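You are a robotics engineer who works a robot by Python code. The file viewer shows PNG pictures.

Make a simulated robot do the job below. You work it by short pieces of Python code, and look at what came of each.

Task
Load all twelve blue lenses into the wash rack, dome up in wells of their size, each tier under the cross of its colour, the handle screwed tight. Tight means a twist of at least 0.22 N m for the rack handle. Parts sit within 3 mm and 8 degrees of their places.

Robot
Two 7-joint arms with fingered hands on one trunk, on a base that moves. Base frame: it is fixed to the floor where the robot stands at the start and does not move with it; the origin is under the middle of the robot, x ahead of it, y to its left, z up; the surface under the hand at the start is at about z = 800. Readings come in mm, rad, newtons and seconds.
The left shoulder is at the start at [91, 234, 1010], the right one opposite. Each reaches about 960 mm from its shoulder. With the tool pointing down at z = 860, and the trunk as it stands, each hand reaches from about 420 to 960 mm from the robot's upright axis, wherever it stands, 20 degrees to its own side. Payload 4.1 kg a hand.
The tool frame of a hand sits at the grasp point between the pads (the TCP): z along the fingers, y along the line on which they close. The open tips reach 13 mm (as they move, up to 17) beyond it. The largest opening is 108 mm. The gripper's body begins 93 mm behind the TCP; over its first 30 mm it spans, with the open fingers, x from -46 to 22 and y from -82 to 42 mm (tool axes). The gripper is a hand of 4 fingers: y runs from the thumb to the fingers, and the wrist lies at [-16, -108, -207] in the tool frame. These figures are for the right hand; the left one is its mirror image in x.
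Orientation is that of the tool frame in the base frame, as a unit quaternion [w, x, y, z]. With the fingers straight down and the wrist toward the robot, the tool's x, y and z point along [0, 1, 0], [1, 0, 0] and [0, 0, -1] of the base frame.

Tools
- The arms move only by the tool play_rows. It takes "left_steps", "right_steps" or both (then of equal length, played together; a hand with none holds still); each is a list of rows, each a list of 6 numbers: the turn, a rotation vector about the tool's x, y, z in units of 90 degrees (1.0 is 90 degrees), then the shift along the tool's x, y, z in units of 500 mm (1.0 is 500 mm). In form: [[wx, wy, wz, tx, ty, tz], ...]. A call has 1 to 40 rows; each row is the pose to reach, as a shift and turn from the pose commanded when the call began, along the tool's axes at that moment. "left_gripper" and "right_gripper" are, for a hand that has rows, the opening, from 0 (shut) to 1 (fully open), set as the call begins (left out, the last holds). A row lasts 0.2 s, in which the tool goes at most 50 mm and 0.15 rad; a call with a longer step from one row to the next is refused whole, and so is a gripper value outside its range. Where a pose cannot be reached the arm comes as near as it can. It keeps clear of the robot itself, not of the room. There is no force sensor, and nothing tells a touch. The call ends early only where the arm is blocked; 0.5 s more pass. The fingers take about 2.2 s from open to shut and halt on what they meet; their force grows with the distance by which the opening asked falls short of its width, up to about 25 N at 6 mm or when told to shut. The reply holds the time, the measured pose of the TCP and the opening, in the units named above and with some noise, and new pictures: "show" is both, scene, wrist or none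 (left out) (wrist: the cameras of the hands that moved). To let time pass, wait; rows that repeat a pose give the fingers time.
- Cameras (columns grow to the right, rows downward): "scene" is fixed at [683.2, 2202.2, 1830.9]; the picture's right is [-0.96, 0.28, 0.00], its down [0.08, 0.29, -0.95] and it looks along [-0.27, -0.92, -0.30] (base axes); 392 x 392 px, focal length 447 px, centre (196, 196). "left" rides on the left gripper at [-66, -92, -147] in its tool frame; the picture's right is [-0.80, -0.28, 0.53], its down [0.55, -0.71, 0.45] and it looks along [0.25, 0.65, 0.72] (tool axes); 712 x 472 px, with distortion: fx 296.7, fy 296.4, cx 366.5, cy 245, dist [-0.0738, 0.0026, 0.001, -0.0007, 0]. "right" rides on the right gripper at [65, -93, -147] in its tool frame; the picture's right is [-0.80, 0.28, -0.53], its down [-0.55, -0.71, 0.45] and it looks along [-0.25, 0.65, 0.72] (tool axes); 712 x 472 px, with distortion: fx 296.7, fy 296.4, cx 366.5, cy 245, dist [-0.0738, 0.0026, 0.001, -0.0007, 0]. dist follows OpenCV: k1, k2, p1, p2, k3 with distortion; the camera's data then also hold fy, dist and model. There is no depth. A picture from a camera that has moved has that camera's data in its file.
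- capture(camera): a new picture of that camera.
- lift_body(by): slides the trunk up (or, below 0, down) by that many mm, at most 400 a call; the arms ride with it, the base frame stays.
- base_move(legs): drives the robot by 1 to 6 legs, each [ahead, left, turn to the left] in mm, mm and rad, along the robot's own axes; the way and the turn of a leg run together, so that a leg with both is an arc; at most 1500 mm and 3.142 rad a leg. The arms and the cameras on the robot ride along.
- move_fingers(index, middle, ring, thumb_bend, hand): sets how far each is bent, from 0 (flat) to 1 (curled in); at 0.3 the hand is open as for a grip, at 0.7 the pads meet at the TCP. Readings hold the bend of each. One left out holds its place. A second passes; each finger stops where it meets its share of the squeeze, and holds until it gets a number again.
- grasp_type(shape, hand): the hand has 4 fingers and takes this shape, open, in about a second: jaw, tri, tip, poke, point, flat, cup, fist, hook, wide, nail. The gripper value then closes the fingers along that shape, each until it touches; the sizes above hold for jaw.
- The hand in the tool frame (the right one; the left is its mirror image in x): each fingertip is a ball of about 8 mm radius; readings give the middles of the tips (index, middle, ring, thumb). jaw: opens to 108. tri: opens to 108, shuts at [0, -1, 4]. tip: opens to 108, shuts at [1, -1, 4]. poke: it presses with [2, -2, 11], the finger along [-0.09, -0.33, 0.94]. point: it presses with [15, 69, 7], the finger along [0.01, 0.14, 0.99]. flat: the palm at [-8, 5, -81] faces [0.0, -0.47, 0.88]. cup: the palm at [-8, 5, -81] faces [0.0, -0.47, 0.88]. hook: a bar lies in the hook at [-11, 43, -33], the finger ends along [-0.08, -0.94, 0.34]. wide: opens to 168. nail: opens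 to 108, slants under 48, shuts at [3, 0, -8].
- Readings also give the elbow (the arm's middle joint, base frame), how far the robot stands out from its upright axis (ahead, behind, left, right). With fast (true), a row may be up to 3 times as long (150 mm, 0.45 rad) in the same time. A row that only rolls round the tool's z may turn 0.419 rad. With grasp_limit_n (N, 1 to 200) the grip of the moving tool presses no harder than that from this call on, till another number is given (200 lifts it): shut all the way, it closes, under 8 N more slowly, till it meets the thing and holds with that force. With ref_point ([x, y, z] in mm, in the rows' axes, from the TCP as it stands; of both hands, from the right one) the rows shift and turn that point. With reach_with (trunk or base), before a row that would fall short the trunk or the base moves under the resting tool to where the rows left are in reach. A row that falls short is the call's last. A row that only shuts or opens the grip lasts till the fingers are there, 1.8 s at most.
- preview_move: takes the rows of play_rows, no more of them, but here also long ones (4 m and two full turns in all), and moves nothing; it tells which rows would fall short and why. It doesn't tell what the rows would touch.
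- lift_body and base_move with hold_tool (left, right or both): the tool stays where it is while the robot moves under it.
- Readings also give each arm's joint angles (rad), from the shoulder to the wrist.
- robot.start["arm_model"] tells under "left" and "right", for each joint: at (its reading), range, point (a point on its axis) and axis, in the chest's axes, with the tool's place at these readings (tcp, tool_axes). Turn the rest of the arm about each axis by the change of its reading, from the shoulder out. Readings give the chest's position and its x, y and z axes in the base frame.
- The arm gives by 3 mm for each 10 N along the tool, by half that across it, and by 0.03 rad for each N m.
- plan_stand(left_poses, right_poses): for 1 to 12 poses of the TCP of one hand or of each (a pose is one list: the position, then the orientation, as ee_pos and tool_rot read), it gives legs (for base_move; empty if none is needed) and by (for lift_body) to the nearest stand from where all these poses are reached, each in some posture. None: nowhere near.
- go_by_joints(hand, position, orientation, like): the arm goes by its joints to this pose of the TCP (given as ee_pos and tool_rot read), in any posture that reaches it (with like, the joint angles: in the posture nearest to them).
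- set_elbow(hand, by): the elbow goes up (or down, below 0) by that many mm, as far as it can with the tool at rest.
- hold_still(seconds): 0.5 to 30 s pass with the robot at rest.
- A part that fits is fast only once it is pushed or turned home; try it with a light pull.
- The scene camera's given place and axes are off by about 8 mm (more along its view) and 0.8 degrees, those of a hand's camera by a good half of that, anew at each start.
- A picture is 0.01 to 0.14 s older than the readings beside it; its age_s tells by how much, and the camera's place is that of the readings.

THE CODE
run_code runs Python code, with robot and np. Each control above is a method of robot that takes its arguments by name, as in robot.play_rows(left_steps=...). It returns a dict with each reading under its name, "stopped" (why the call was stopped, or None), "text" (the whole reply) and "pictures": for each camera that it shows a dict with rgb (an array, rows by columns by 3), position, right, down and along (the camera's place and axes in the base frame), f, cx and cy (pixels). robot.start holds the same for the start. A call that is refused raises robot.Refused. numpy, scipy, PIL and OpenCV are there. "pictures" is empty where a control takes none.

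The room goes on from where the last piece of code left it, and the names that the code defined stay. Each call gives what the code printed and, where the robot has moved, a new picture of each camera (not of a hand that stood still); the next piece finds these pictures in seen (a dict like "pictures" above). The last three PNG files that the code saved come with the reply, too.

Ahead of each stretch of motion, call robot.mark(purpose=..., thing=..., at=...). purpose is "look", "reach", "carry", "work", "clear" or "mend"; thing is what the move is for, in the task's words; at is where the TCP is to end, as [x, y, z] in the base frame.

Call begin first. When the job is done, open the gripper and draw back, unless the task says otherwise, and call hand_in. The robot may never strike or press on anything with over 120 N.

Request:
begin()

```text
The code runs in /workdir/runs/start0.
time_s: 0.0
left_ee_pos: [583.3, 257.6, 1056.4]
left_tool_rot: [-0.001, 0.707, 0.707, 0.0]
left_grip_width: 107.6
left_shape: jaw
left_bend: [0.3, 0.3, 0.3, 0.3]
left_fingertips: [[-8.4, 61.0, 3.6], [9.8, 61.7, 3.7], [28.4, 61.6, 0.2], [6.9, -61.0, 1.9]]
left_joint angles: [1.374, 1.239, -0.604, 2.15, 1.414, -1.791, 1.14]
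left_elbow: [329.8, 523.8, 1077.4]
right_ee_pos: [567.7, -218.1, 1052.9]
right_tool_rot: [0.0, 0.707, 0.707, 0.0]
right_grip_width: 107.8
right_shape: jaw
right_bend: [0.3, 0.3, 0.3, 0.3]
right_fingertips: [[8.4, 61.3, 3.6], [-9.6, 61.9, 4.5], [-28.7, 62.0, 0.0], [-6.7, -61.1, 2.1]]
right_joint angles: [1.478, 1.178, -0.628, 1.806, -1.777, 1.801, -2.272]
right_elbow: [351.5, -502.7, 1097.6]
trunk travel left (down, up): [-500.0, 440.0]
robot x, y, heading: [-1.5, -0.8, -0.004]
stands out: [664.0, 289.0, 602.0, 585.0]
chest position: [3.1, 0.0, 993.8]
chest axes: [[1.0, 0.0, -0.004], [0.0, 1.0, -0.0001], [0.004, 0.0001, 1.0]]
at 0 s; pictures: scene, right, left
```

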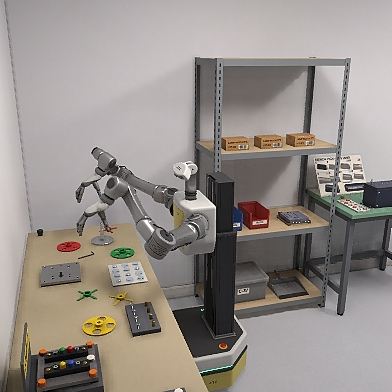

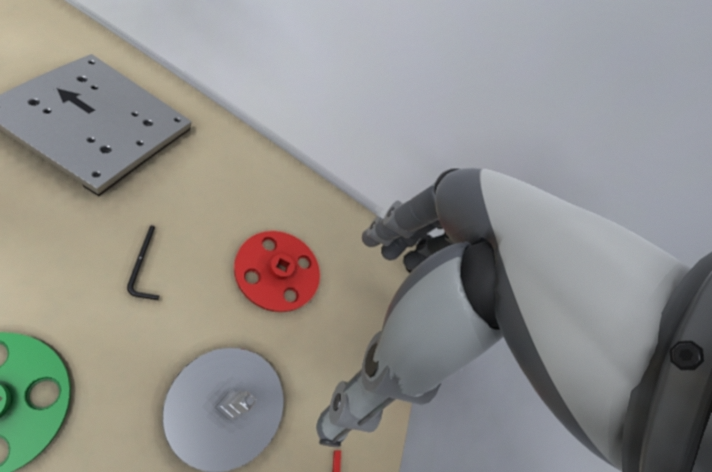

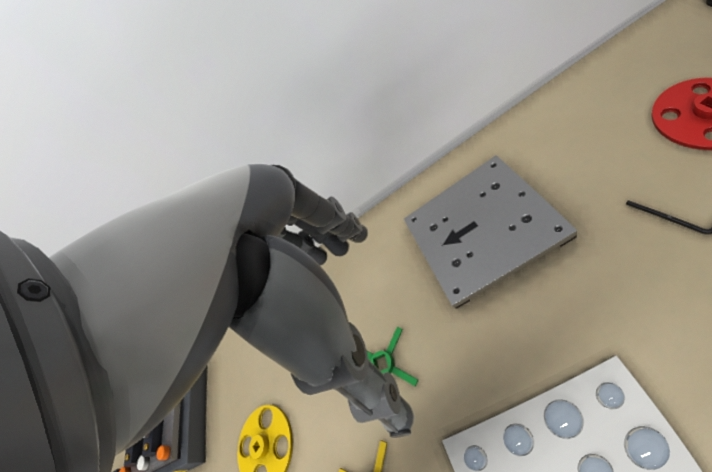

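```python
from PIL import Image
import cv2, json
st=robot.start
print(st.keys())
for k,p in st['pictures'].items():
    print(k,{a:(b if a!='rgb' else b.shape) for a,b in p.items()})
print(st['arm_model'])
im=Image.fromarray(st['pictures']['scene']['rgb'])
im.crop((0,190,200,392)).resize((1200,1212),Image.LANCZOS).save('s.png')
Image.fromarray(st['pictures']['left']['rgb']).resize((1424,944),Image.LANCZOS).save('l.png')
Image.fromarray(st['pictures']['right']['rgb']).resize((1424,944),Image.LANCZOS).save('r.png')
```

```text
dict_keys(['stopped', 'text', 'time_s', 'left_ee_pos', 'left_tool_rot', 'left_grip_width', 'left_shape', 'left_bend', 'left_fingertips', 'left_joint angles', 'left_elbow', 'right_ee_pos', 'right_tool_rot', 'right_grip_width', 'right_shape', 'right_bend', 'right_fingertips', 'right_joint angles', 'right_elbow', 'trunk travel left (down, up)', 'robot x, y, heading', 'stands out', 'chest position', 'chest axes', 'pictures', 'arm_model'])
scene {'position': array([ 683.2, 2202.2, 1830.9]), 'right': array([-0.96,  0.28,  0.  ]), 'down': array([ 0.0842,  0.2887, -0.9537]), 'along': array([-0.267 , -0.9156, -0.3007]), 'f': 447.0, 'cx': 196.0, 'cy': 196.0, 'age_s': 0.028, 'rgb': (392, 392, 3)}
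right {'position': array([ 475.4, -152.8, 1201. ]), 'right': array([ 0.2835, -0.7982,  0.5316]), 'down': array([-0.7062, -0.5488, -0.4473]), 'along': array([ 0.6488, -0.2486, -0.7192]), 'f': 296.7, 'cx': 366.5, 'cy': 245.0, 'fy': 296.4, 'dist': array([-0.0738,  0.0026,  0.001 , -0.0007,  0.    ]), 'model': 'radial', 'age_s': 0.049, 'rgb': (472, 712, 3)}
left {'position': array([ 489.5,  191.1, 1203.1]), 'right': array([-0.2826, -0.7981, -0.5321]), 'down': array([-0.7067,  0.5483, -0.4472]), 'along': array([ 0.6487,  0.2497, -0.7189]), 'f': 296.7, 'cx': 366.5, 'cy': 245.0, 'fy': 296.4, 'dist': array([-0.0738,  0.0026,  0.001 , -0.0007,  0.    ]), 'model': 'radial', 'age_s': 0.04, 'rgb': (472, 712, 3)}
{'left': {'at': [1.37392, 1.23901, -0.60406, 2.15007, 1.41284, -1.79088, 1.13953], 'range': [[-1.15192, 2.96706], [-0.40143, 2.56563], [-2.56563, 2.56563], [0.03491, 2.51327], [-2.86234, 2.86234], [-2.00713, 2.00713], [-3.00197, 3.00197]], 'point': [[66.0, 165.6, 0.6], [87.3, 234.0, 17.4], [153.8, 326.5, 32.4], [328.1, 525.4, 85.9], [374.1, 443.9, 144.0], [464.3, 272.2, 274.5], [497.7, 272.2, 230.8]], 'axis': [[0.0012, -0.9553, -0.2956], [0.1919, -0.2899, 0.9376], [-0.5787, -0.805, -0.1305], [0.5434, -0.2613, -0.7978], [-0.1921, 0.8864, -0.4212], [-0.7216, -0.4185, -0.5515], [-0.6072, -0.0002, 0.7946]], 'slides': [False, False, False, False, False, False, False], 'tcp': [573.9, 256.0, 68.3], 'tool_axes': [[-0.0006, 1.0, -0.0002], [1.0, 0.0006, 0.0067], [0.0067, -0.0002, -1.0]]}, 'right': {'at': [1.47847, 1.17862, -0.62867, 1.80572, -1.77692, 1.80101, -2.27294], 'range': [[-1.15192, 2.96706], [-0.40143, 2.56563], [-2.56563, 2.56563], [0.03491, 2.51327], [-2.86234, 2.86234], [-2.00713, 2.00713], [-3.00197, 3.00197]], 'point': [[66.0, -165.7, 0.6], [87.6, -233.5, 19.5], [160.5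, -320.0, 39.5], [347.2, -503.3, 105.6], [408.6, -443.6, 175.0], [450.0, -234.6, 271.2], [483.4, -234.6, 227.5]], 'axis': [[-0.0012, -0.9554, 0.2954], [-0.0883, -0.2942, -0.9517], [0.6348, -0.7529, 0.1738], [-0.5688, -0.3032, 0.7645], [0.3607, 0.7435, 0.5632], [-0.6071, 0.6456, -0.4634], [0.6071, 0.0005, -0.7947]], 'slides': [False, False, False, False, False, False, False], 'tcp': [559.6, -218.3, 65.0], 'tool_axes': [[-0.0006, 1.0, 0.0002], [1.0, 0.0006, 0.0066], [0.0066, 0.0002, -1.0]]}}
at 0 s; pictures: s.png, l.png, r.png
```

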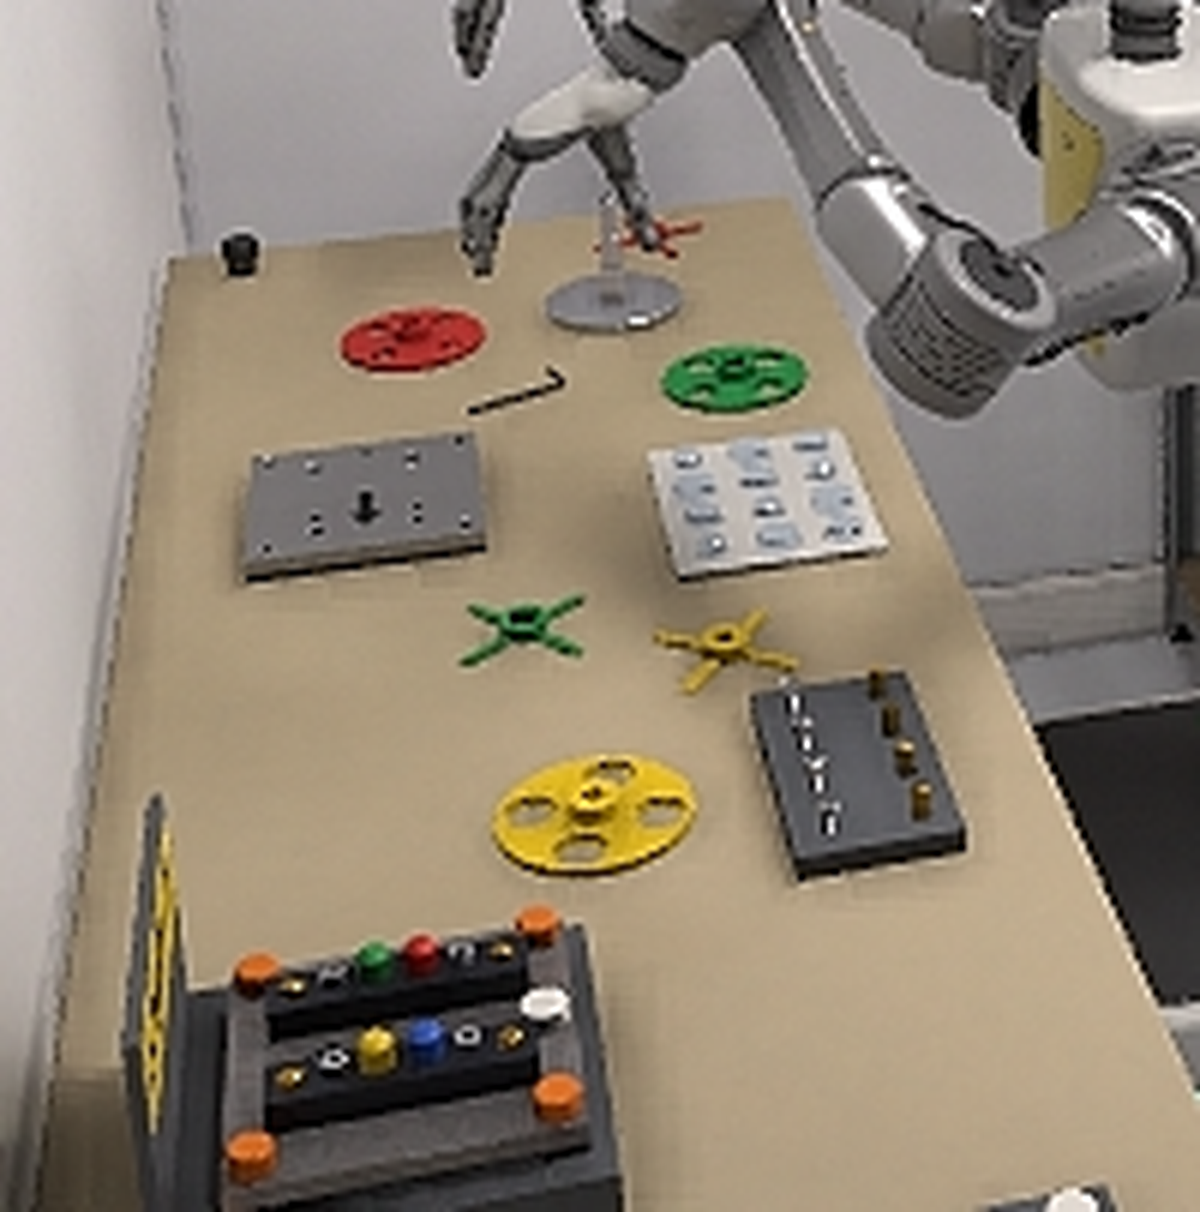

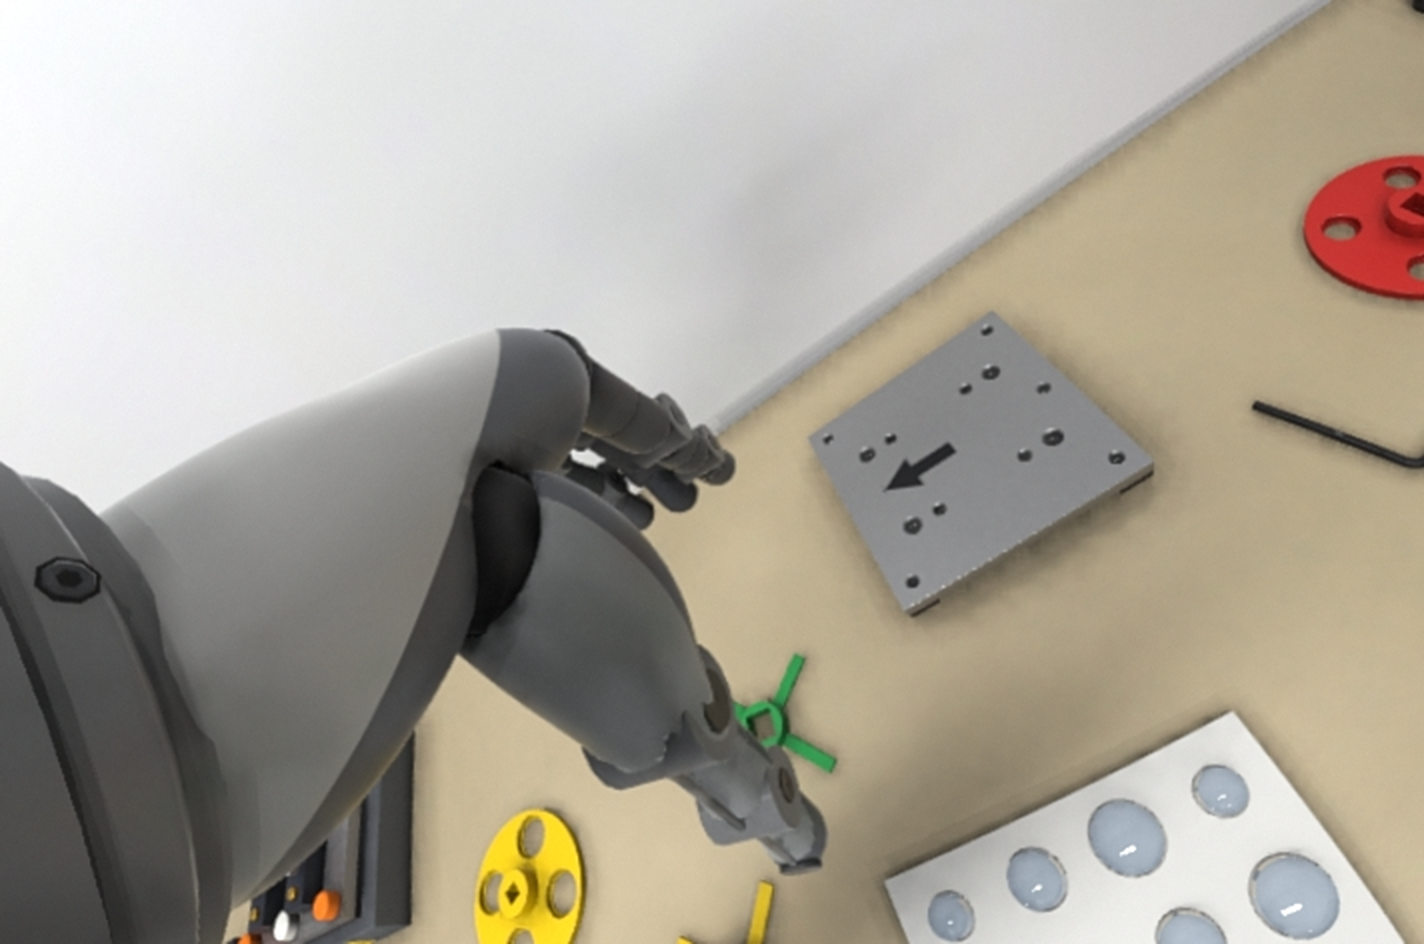

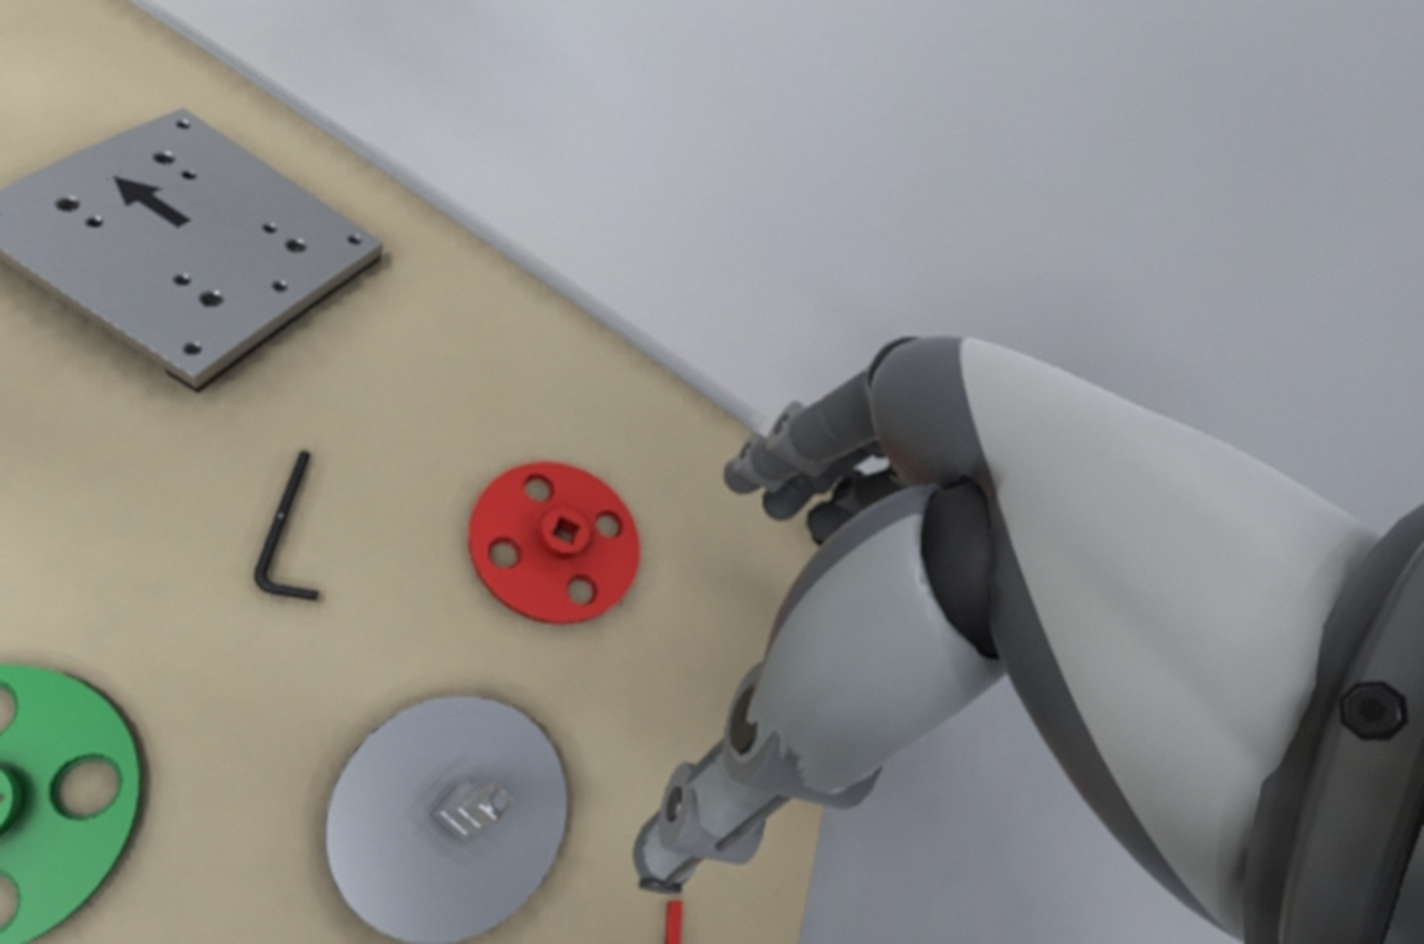

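```python
from scipy.spatial.transform import Rotation as Rot
import time
def camR(p): return np.array([p['right'],p['down'],p['along']],float)
def KD(p):
    K=np.array([[p['f'],0,p['cx']],[0,p.get('fy',p['f']),p['cy']],[0,0,1.]])
    return K,np.array(p.get('dist',np.zeros(5)),float)
def proj(p,X):
    X=np.atleast_2d(np.array(X,float)); K,D=KD(p)
    c=(X-p['position'])@camR(p).T
    x=c[:,0]/c[:,2]; y=c[:,1]/c[:,2]; r2=x*x+y*y
    k=1+D[0]*r2+D[1]*r2*r2
    xd=x*k+2*D[2]*x*y+D[3]*(r2+2*x*x); yd=y*k+D[2]*(r2+2*y*y)+2*D[3]*x*y
    uv=np.c_[K[0,0]*xd+K[0,2],K[1,1]*yd+K[1,2]]
    uv[(c[:,2]<=0)|(r2>4)]=-1e4
    return uv
def ray(p,uv):
    K,D=KD(p); uv=np.atleast_2d(np.array(uv,float))
    n=cv2.undistortPointsIter(uv.reshape(-1,1,2),K,D,None,None,(cv2.TERM_CRITERIA_COUNT|cv2.TERM_CRITERIA_EPS,50,1e-9)).reshape(-1,2)
    d=np.c_[n,np.ones(len(n))]@camR(p)
    return d/np.linalg.norm(d,axis=1)[:,None]
def bp(p,uv,z):
    d=ray(p,uv); t=(z-p['position'][2])/d[:,2]
    return p['position']+d*t[:,None]
def tri(obs):
    A=np.zeros((3,3));b=np.zeros(3)
    for p,uv in obs:
        d=ray(p,uv)[0];M=np.eye(3)-np.outer(d,d);A+=M;b+=M@p['position']
    X=np.linalg.solve(A,b)
    return X,[np.round(proj(p,X)[0]-uv,1) for p,uv in obs]
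def ortho(p,xr,yr,z,s=2,grid=50):
    # image up = +x, left = +y
    xs=np.arange(xr[1],xr[0],-1/s); ys=np.arange(yr[1],yr[0],-1/s)
    Xg,Yg=np.meshgrid(xs,ys,indexing='ij')
    uv=proj(p,np.c_[Xg.ravel(),Yg.ravel(),np.full(Xg.size,z)]).astype(np.float32)
    o=cv2.remap(p['rgb'],uv[:,0].reshape(Xg.shape),uv[:,1].reshape(Xg.shape),cv2.INTER_CUBIC)
    o=np.ascontiguousarray(o)
    if grid:
        for x in np.arange(np.ceil(xr[0]/grid)*grid,xr[1],grid):
            r=int((xr[1]-x)*s); cv2.putText(o,str(int(x)),(0,r+4),0,0.4,(255,0,255),1)
            for y in np.arange(np.ceil(yr[0]/grid)*grid,yr[1],grid):
                c=int((yr[1]-y)*s); cv2.drawMarker(o,(c,r),(255,0,255),cv2.MARKER_CROSS,5,1)
        for y in np.arange(np.ceil(yr[0]/grid)*grid,yr[1],grid):
            c=int((yr[1]-y)*s); cv2.putText(o,str(int(y)),(c-12,10),0,0.4,(255,0,255),1)
    return o
def save(a,n): Image.fromarray(np.clip(a,0,255).astype(np.uint8)).save(n)
def cap(c,n=4):
    ps=[robot.capture(camera=c)['pictures'][c] for i in range(n)]
    p=dict(ps[-1]); p['rgb']=np.round(np.mean([q['rgb'].astype(float) for q in ps],0)).astype(np.uint8)
    for k in ['position','right','down','along']: p[k]=np.mean([q[k] for q in ps],0)
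    return p
def crop(p,u0,v0,u1,v1,s,n=None):
    a=p['rgb'] if isinstance(p,dict) else p
    o=np.array(Image.fromarray(a).crop((u0,v0,u1,v1)).resize((int((u1-u0)*s),int((v1-v0)*s)),Image.BICUBIC))
    if n: save(o,n)
    return o
r=robot.capture(camera='scene'); print(r['text'])
S0=cap('scene',8); L0=cap('left'); R0=cap('right')
save(ortho(S0,(300,1050),(-700,900),800,1),'s.png')
save(ortho(L0,(300,1050),(-700,900),800,1),'l.png')
save(ortho(R0,(300,1050),(-700,900),800,1),'r.png')
```

```text
taken
at 0 s; pictures: s.png, l.png, r.png
```

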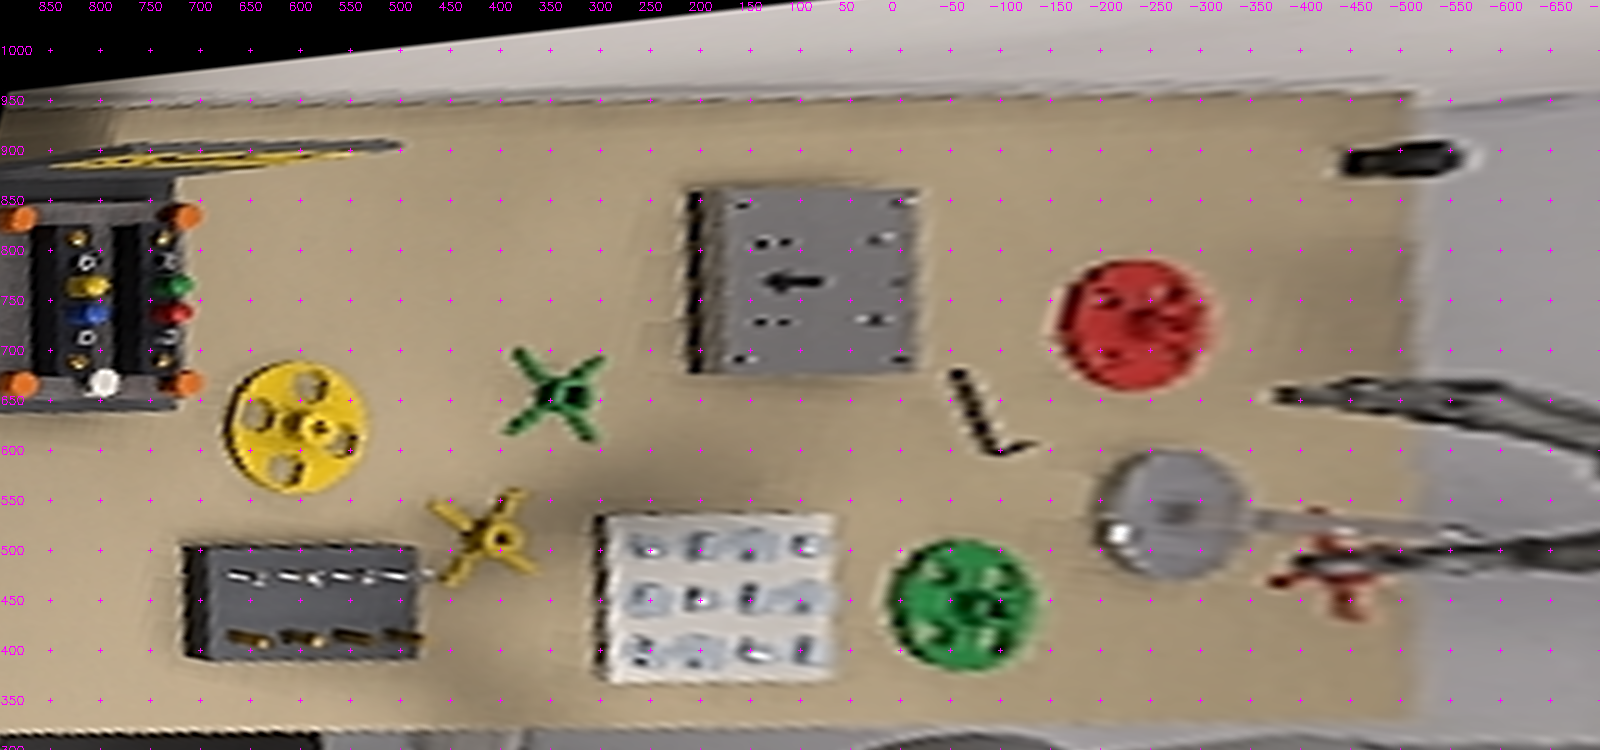

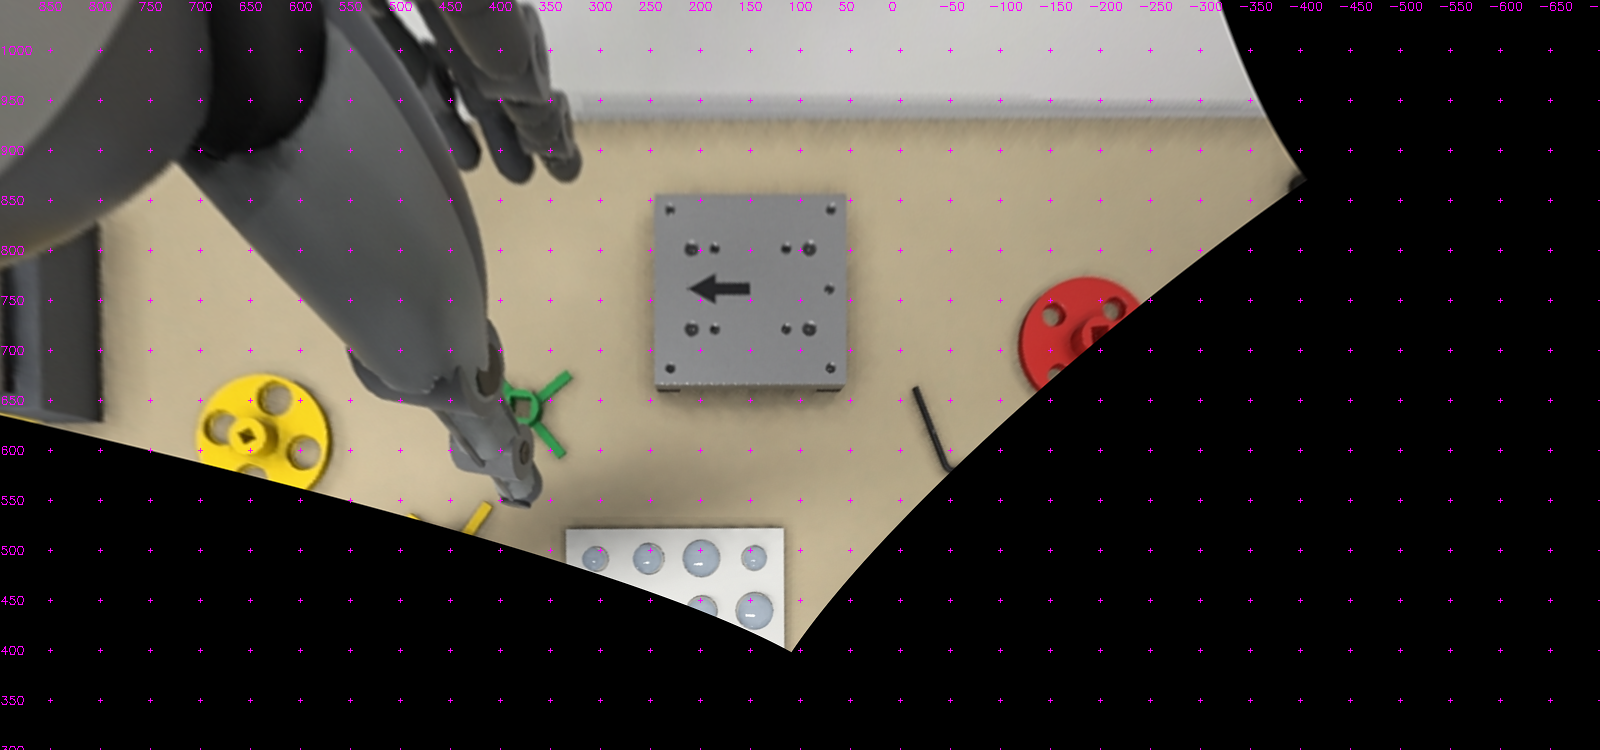

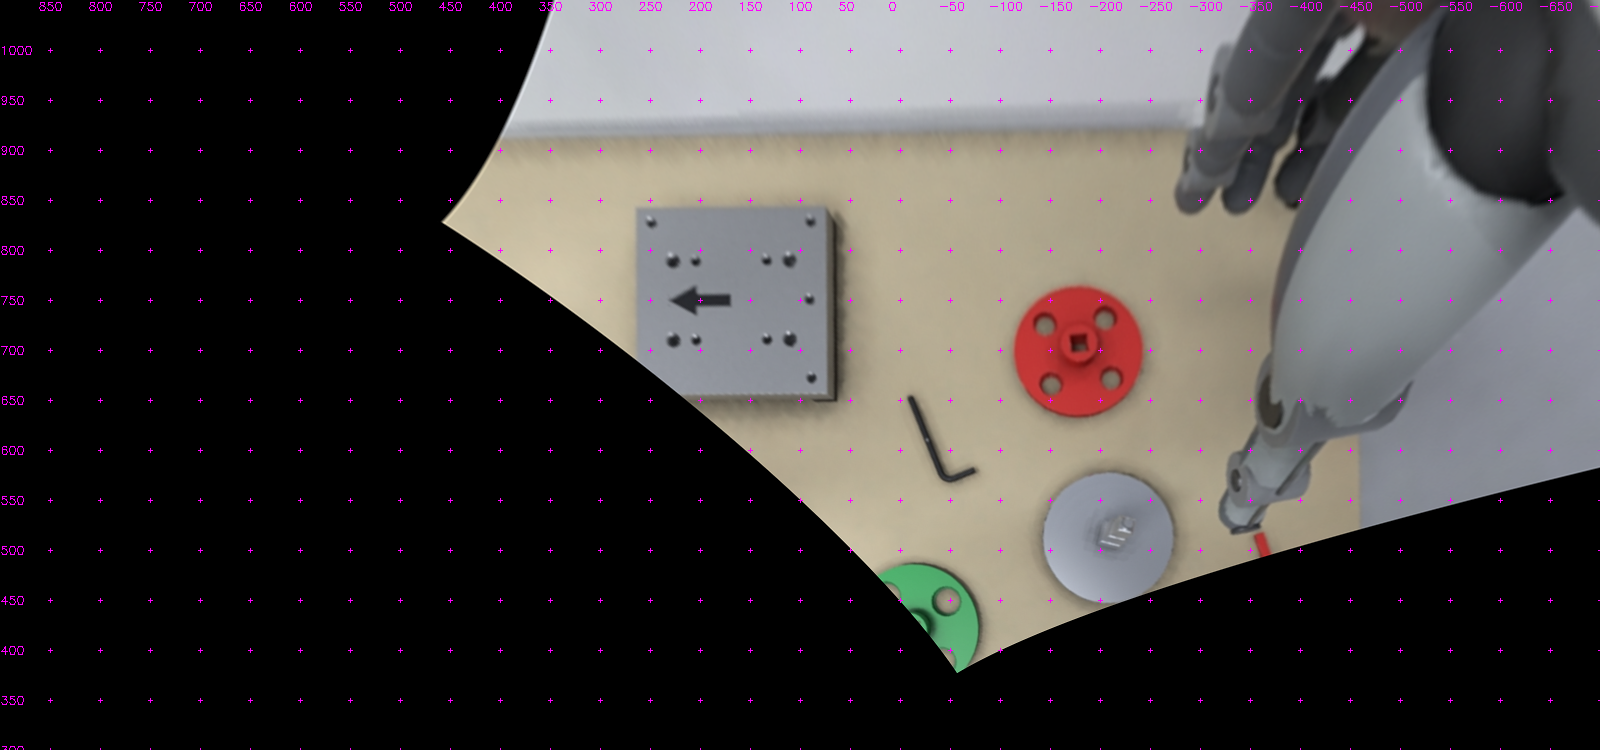

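```python
R0=cap('right',10); L0=cap('left',10); S0=cap('scene',16)
a=crop(R0,150,335,300,472,6); b=crop(R0,220,215,340,325,7.47)
a=a[:820];b=b[:820]
save(np.hstack([a,b]),'r.png')
a=crop(L0,225,395,315,472,10); b=crop(L0,345,318,435,395,10)
save(np.hstack([a,b]),'l.png')
crop(S0,20,205,150,275,12,'s.png');
```

```text
at 0 s; pictures: r.png, l.png, s.png
```

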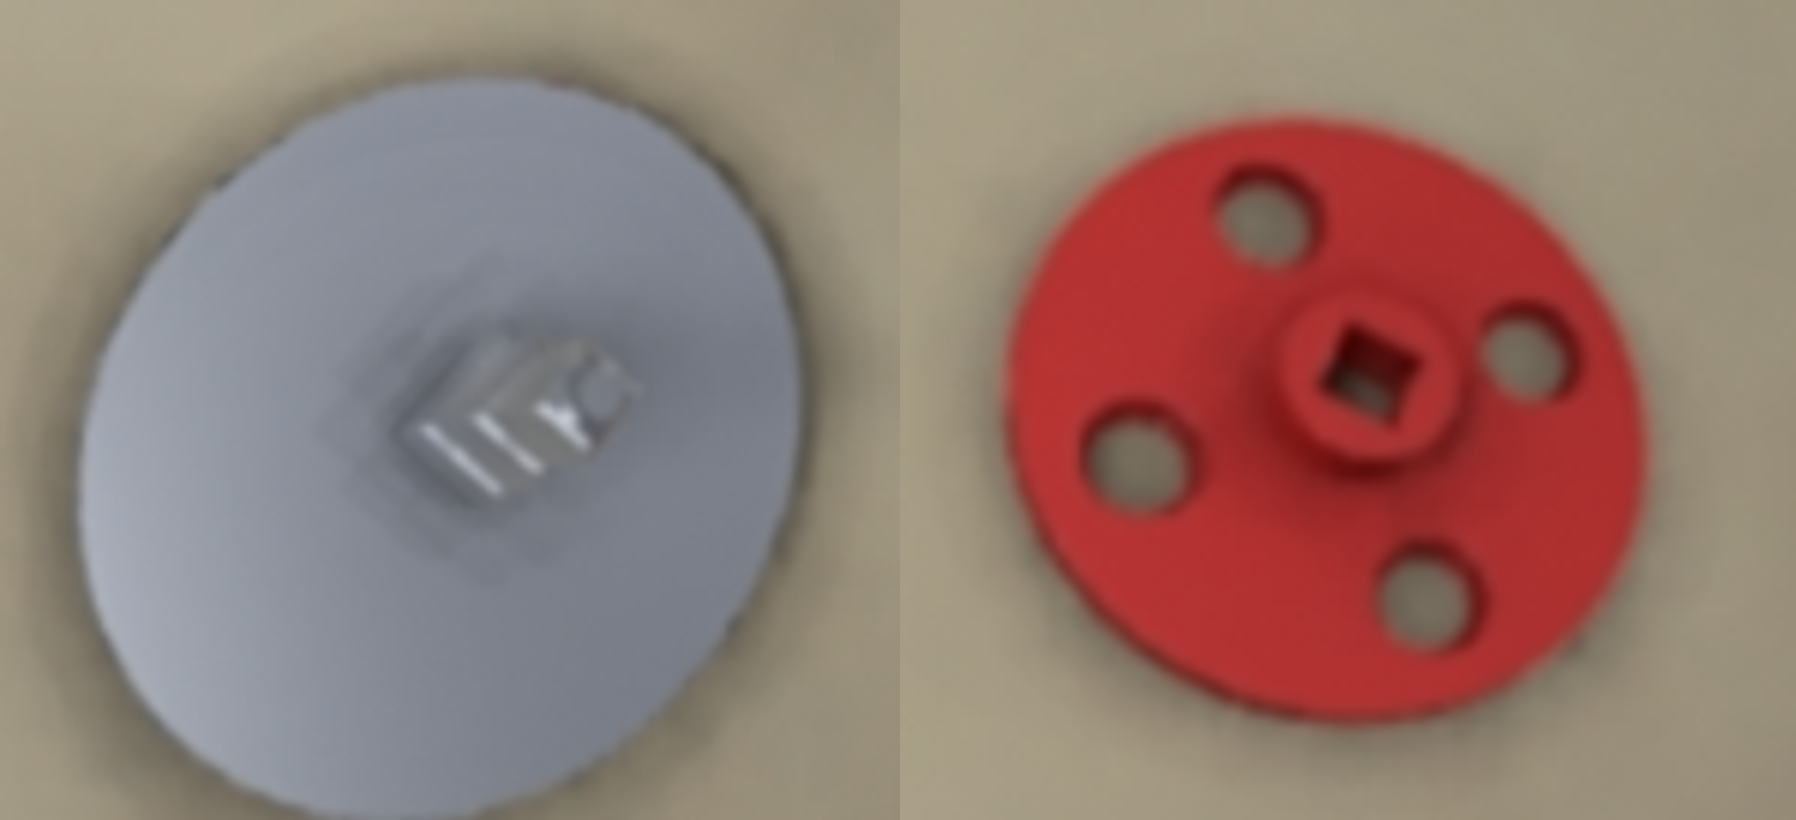

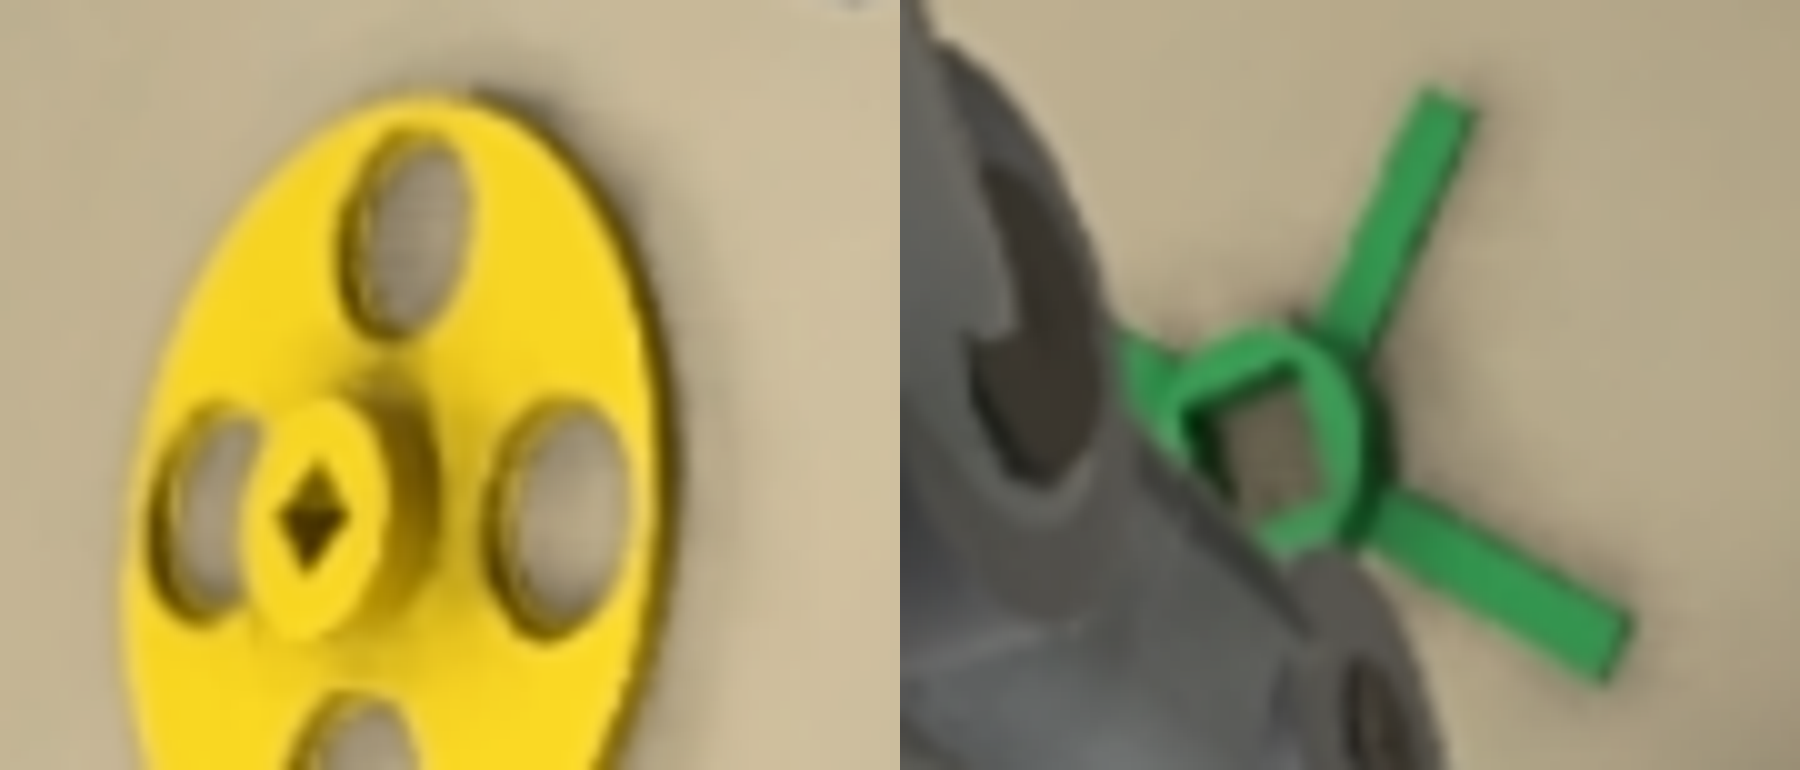

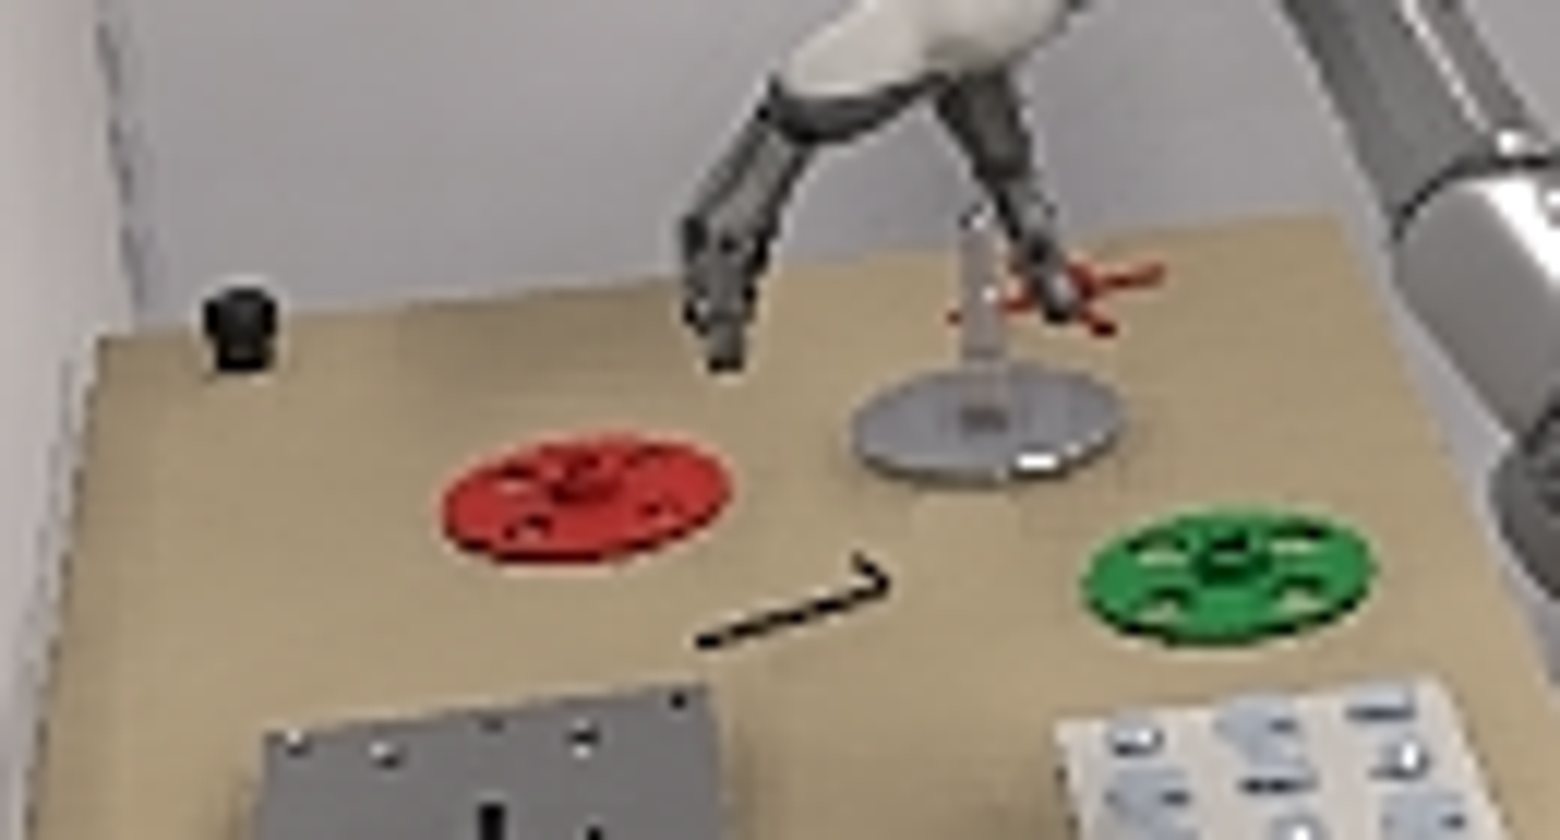

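```python
r=robot.capture(camera='left'); print(r.keys())
for i in range(4):
    p=robot.capture(camera='left')['pictures']['left']; print(p['position'],p['right'],p['along'],p['age_s'])
def q2R(q): return Rot.from_quat([q[1],q[2],q[3],q[0]]).as_matrix()
def R2q(R):
    q=Rot.from_matrix(R).as_quat(); return [q[3],q[0],q[1],q[2]]
RD=np.array([[0,1,0],[1,0,0],[0,0,-1.]]).T
def Rz(a): return Rot.from_euler('z',a,degrees=True).as_matrix()
def Ryaw(a): return Rz(a)@RD
cmd={h:(np.array(st[h+'_ee_pos'],float),q2R(st[h+'_tool_rot'])) for h in ['left','right']}
def row(h,P,R,base=None):
    P0,R0_=cmd[h] if base is None else base
    w=Rot.from_matrix(R0_.T@R).as_rotvec()/(np.pi/2); t=R0_.T@(np.array(P,float)-P0)/500
    return [float(x) for x in np.r_[w,t]]
def prev(h,poses):
    r=robot.preview_move(**{h+'_steps':[row(h,P,R) for P,R in poses]})
    return r
r=prev('left',[((390,145,830),Ryaw(0))]); print(r)
r=prev('right',[((425,-15,830),Ryaw(0))]); print(r['text'])
r=prev('right',[((870,-395,830),Ryaw(0))]); print(r['text'])
r=prev('left',[((512,-208,900),Ryaw(-45))]); print(r['text'])
r=prev('left',[((610,635,830),Ryaw(30))]); print(r['text'])
save(np.array(Image.fromarray(S0['rgb']).resize((1176,1176),Image.LANCZOS)),'s.png')
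crop(L0,430,340,712,472,6,'l.png');
```

```text
dict_keys(['stopped', 'text', 'taken', 'pictures'])
[ 489.5  191.1 1203.1] [-0.2826 -0.7981 -0.5321] [ 0.6487  0.2497 -0.7189] 0.04
[ 489.5  191.1 1203.1] [-0.2826 -0.7981 -0.5321] [ 0.6487  0.2497 -0.7189] 0.04
[ 489.5  191.1 1203.1] [-0.2826 -0.7981 -0.5321] [ 0.6487  0.2497 -0.7189] 0.04
[ 489.5  191.1 1203.1] [-0.2826 -0.7981 -0.5321] [ 0.6487  0.2497 -0.7189] 0.04
{'stopped': None, 'text': 'left hand would fall short: row 1 (row 1: joint 4, 6 at its end (1 is at the shoulder); short by 189.0 mm and 0.0 rad; the last pose is in reach with the trunk moved by -50.0 mm; with reach_with the robot looks for a place from which the rows are in reach)\nleft fingertips at the last pose, as now bent (base frame): [[449.0, 134.0, 827.0], [450.0, 153.0, 827.0], [450.0, 171.0, 831.0], [327.0, 150.0, 829.0]]', 'left hand would fall short': 'row 1 (row 1: joint 4, 6 at its end (1 is at the shoulder); short by 189.0 mm and 0.0 rad; the last pose is in reach with the trunk moved by -50.0 mm; with reach_with the robot looks for a place from which the rows are in reach)', 'left fingertips at the last pose, as now bent (base frame)': [[449.0, 134.0, 827.0], [450.0, 153.0, 827.0], [450.0, 171.0, 831.0], [327.0, 150.0, 829.0]], 'pictures': {}}
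every row is in reach
right fingertips at the last pose, as now bent (base frame): [[485.0, -6.0, 827.0], [486.0, -25.0, 827.0], [486.0, -43.0, 831.0], [363.0, -22.0, 829.0]]
right hand would fall short: row 1 (row 1: joint 7 at its end (1 is at the shoulder); short by 52.0 mm and 0.0 rad; another posture of the arm reaches the last pose; with reach_with the robot looks for a place from which the rows are in reach)
right fingertips at the last pose, as now bent (base frame): [[930.0, -386.0, 827.0], [931.0, -405.0, 827.0], [931.0, -423.0, 831.0], [808.0, -402.0, 829.0]]
every row is in reach
left fingertips at the last pose, as now bent (base frame): [[547.0, -259.0, 898.0], [561.0, -247.0, 898.0], [574.0, -234.0, 902.0], [472.0, -162.0, 899.0]]
every row is in reach
left fingertips at the last pose, as now bent (base frame): [[665.0, 656.0, 826.0], [657.0, 673.0, 826.0], [648.0, 688.0, 830.0], [552.0, 609.0, 828.0]]
at 0 s; pictures: scene, s.png, l.png
```

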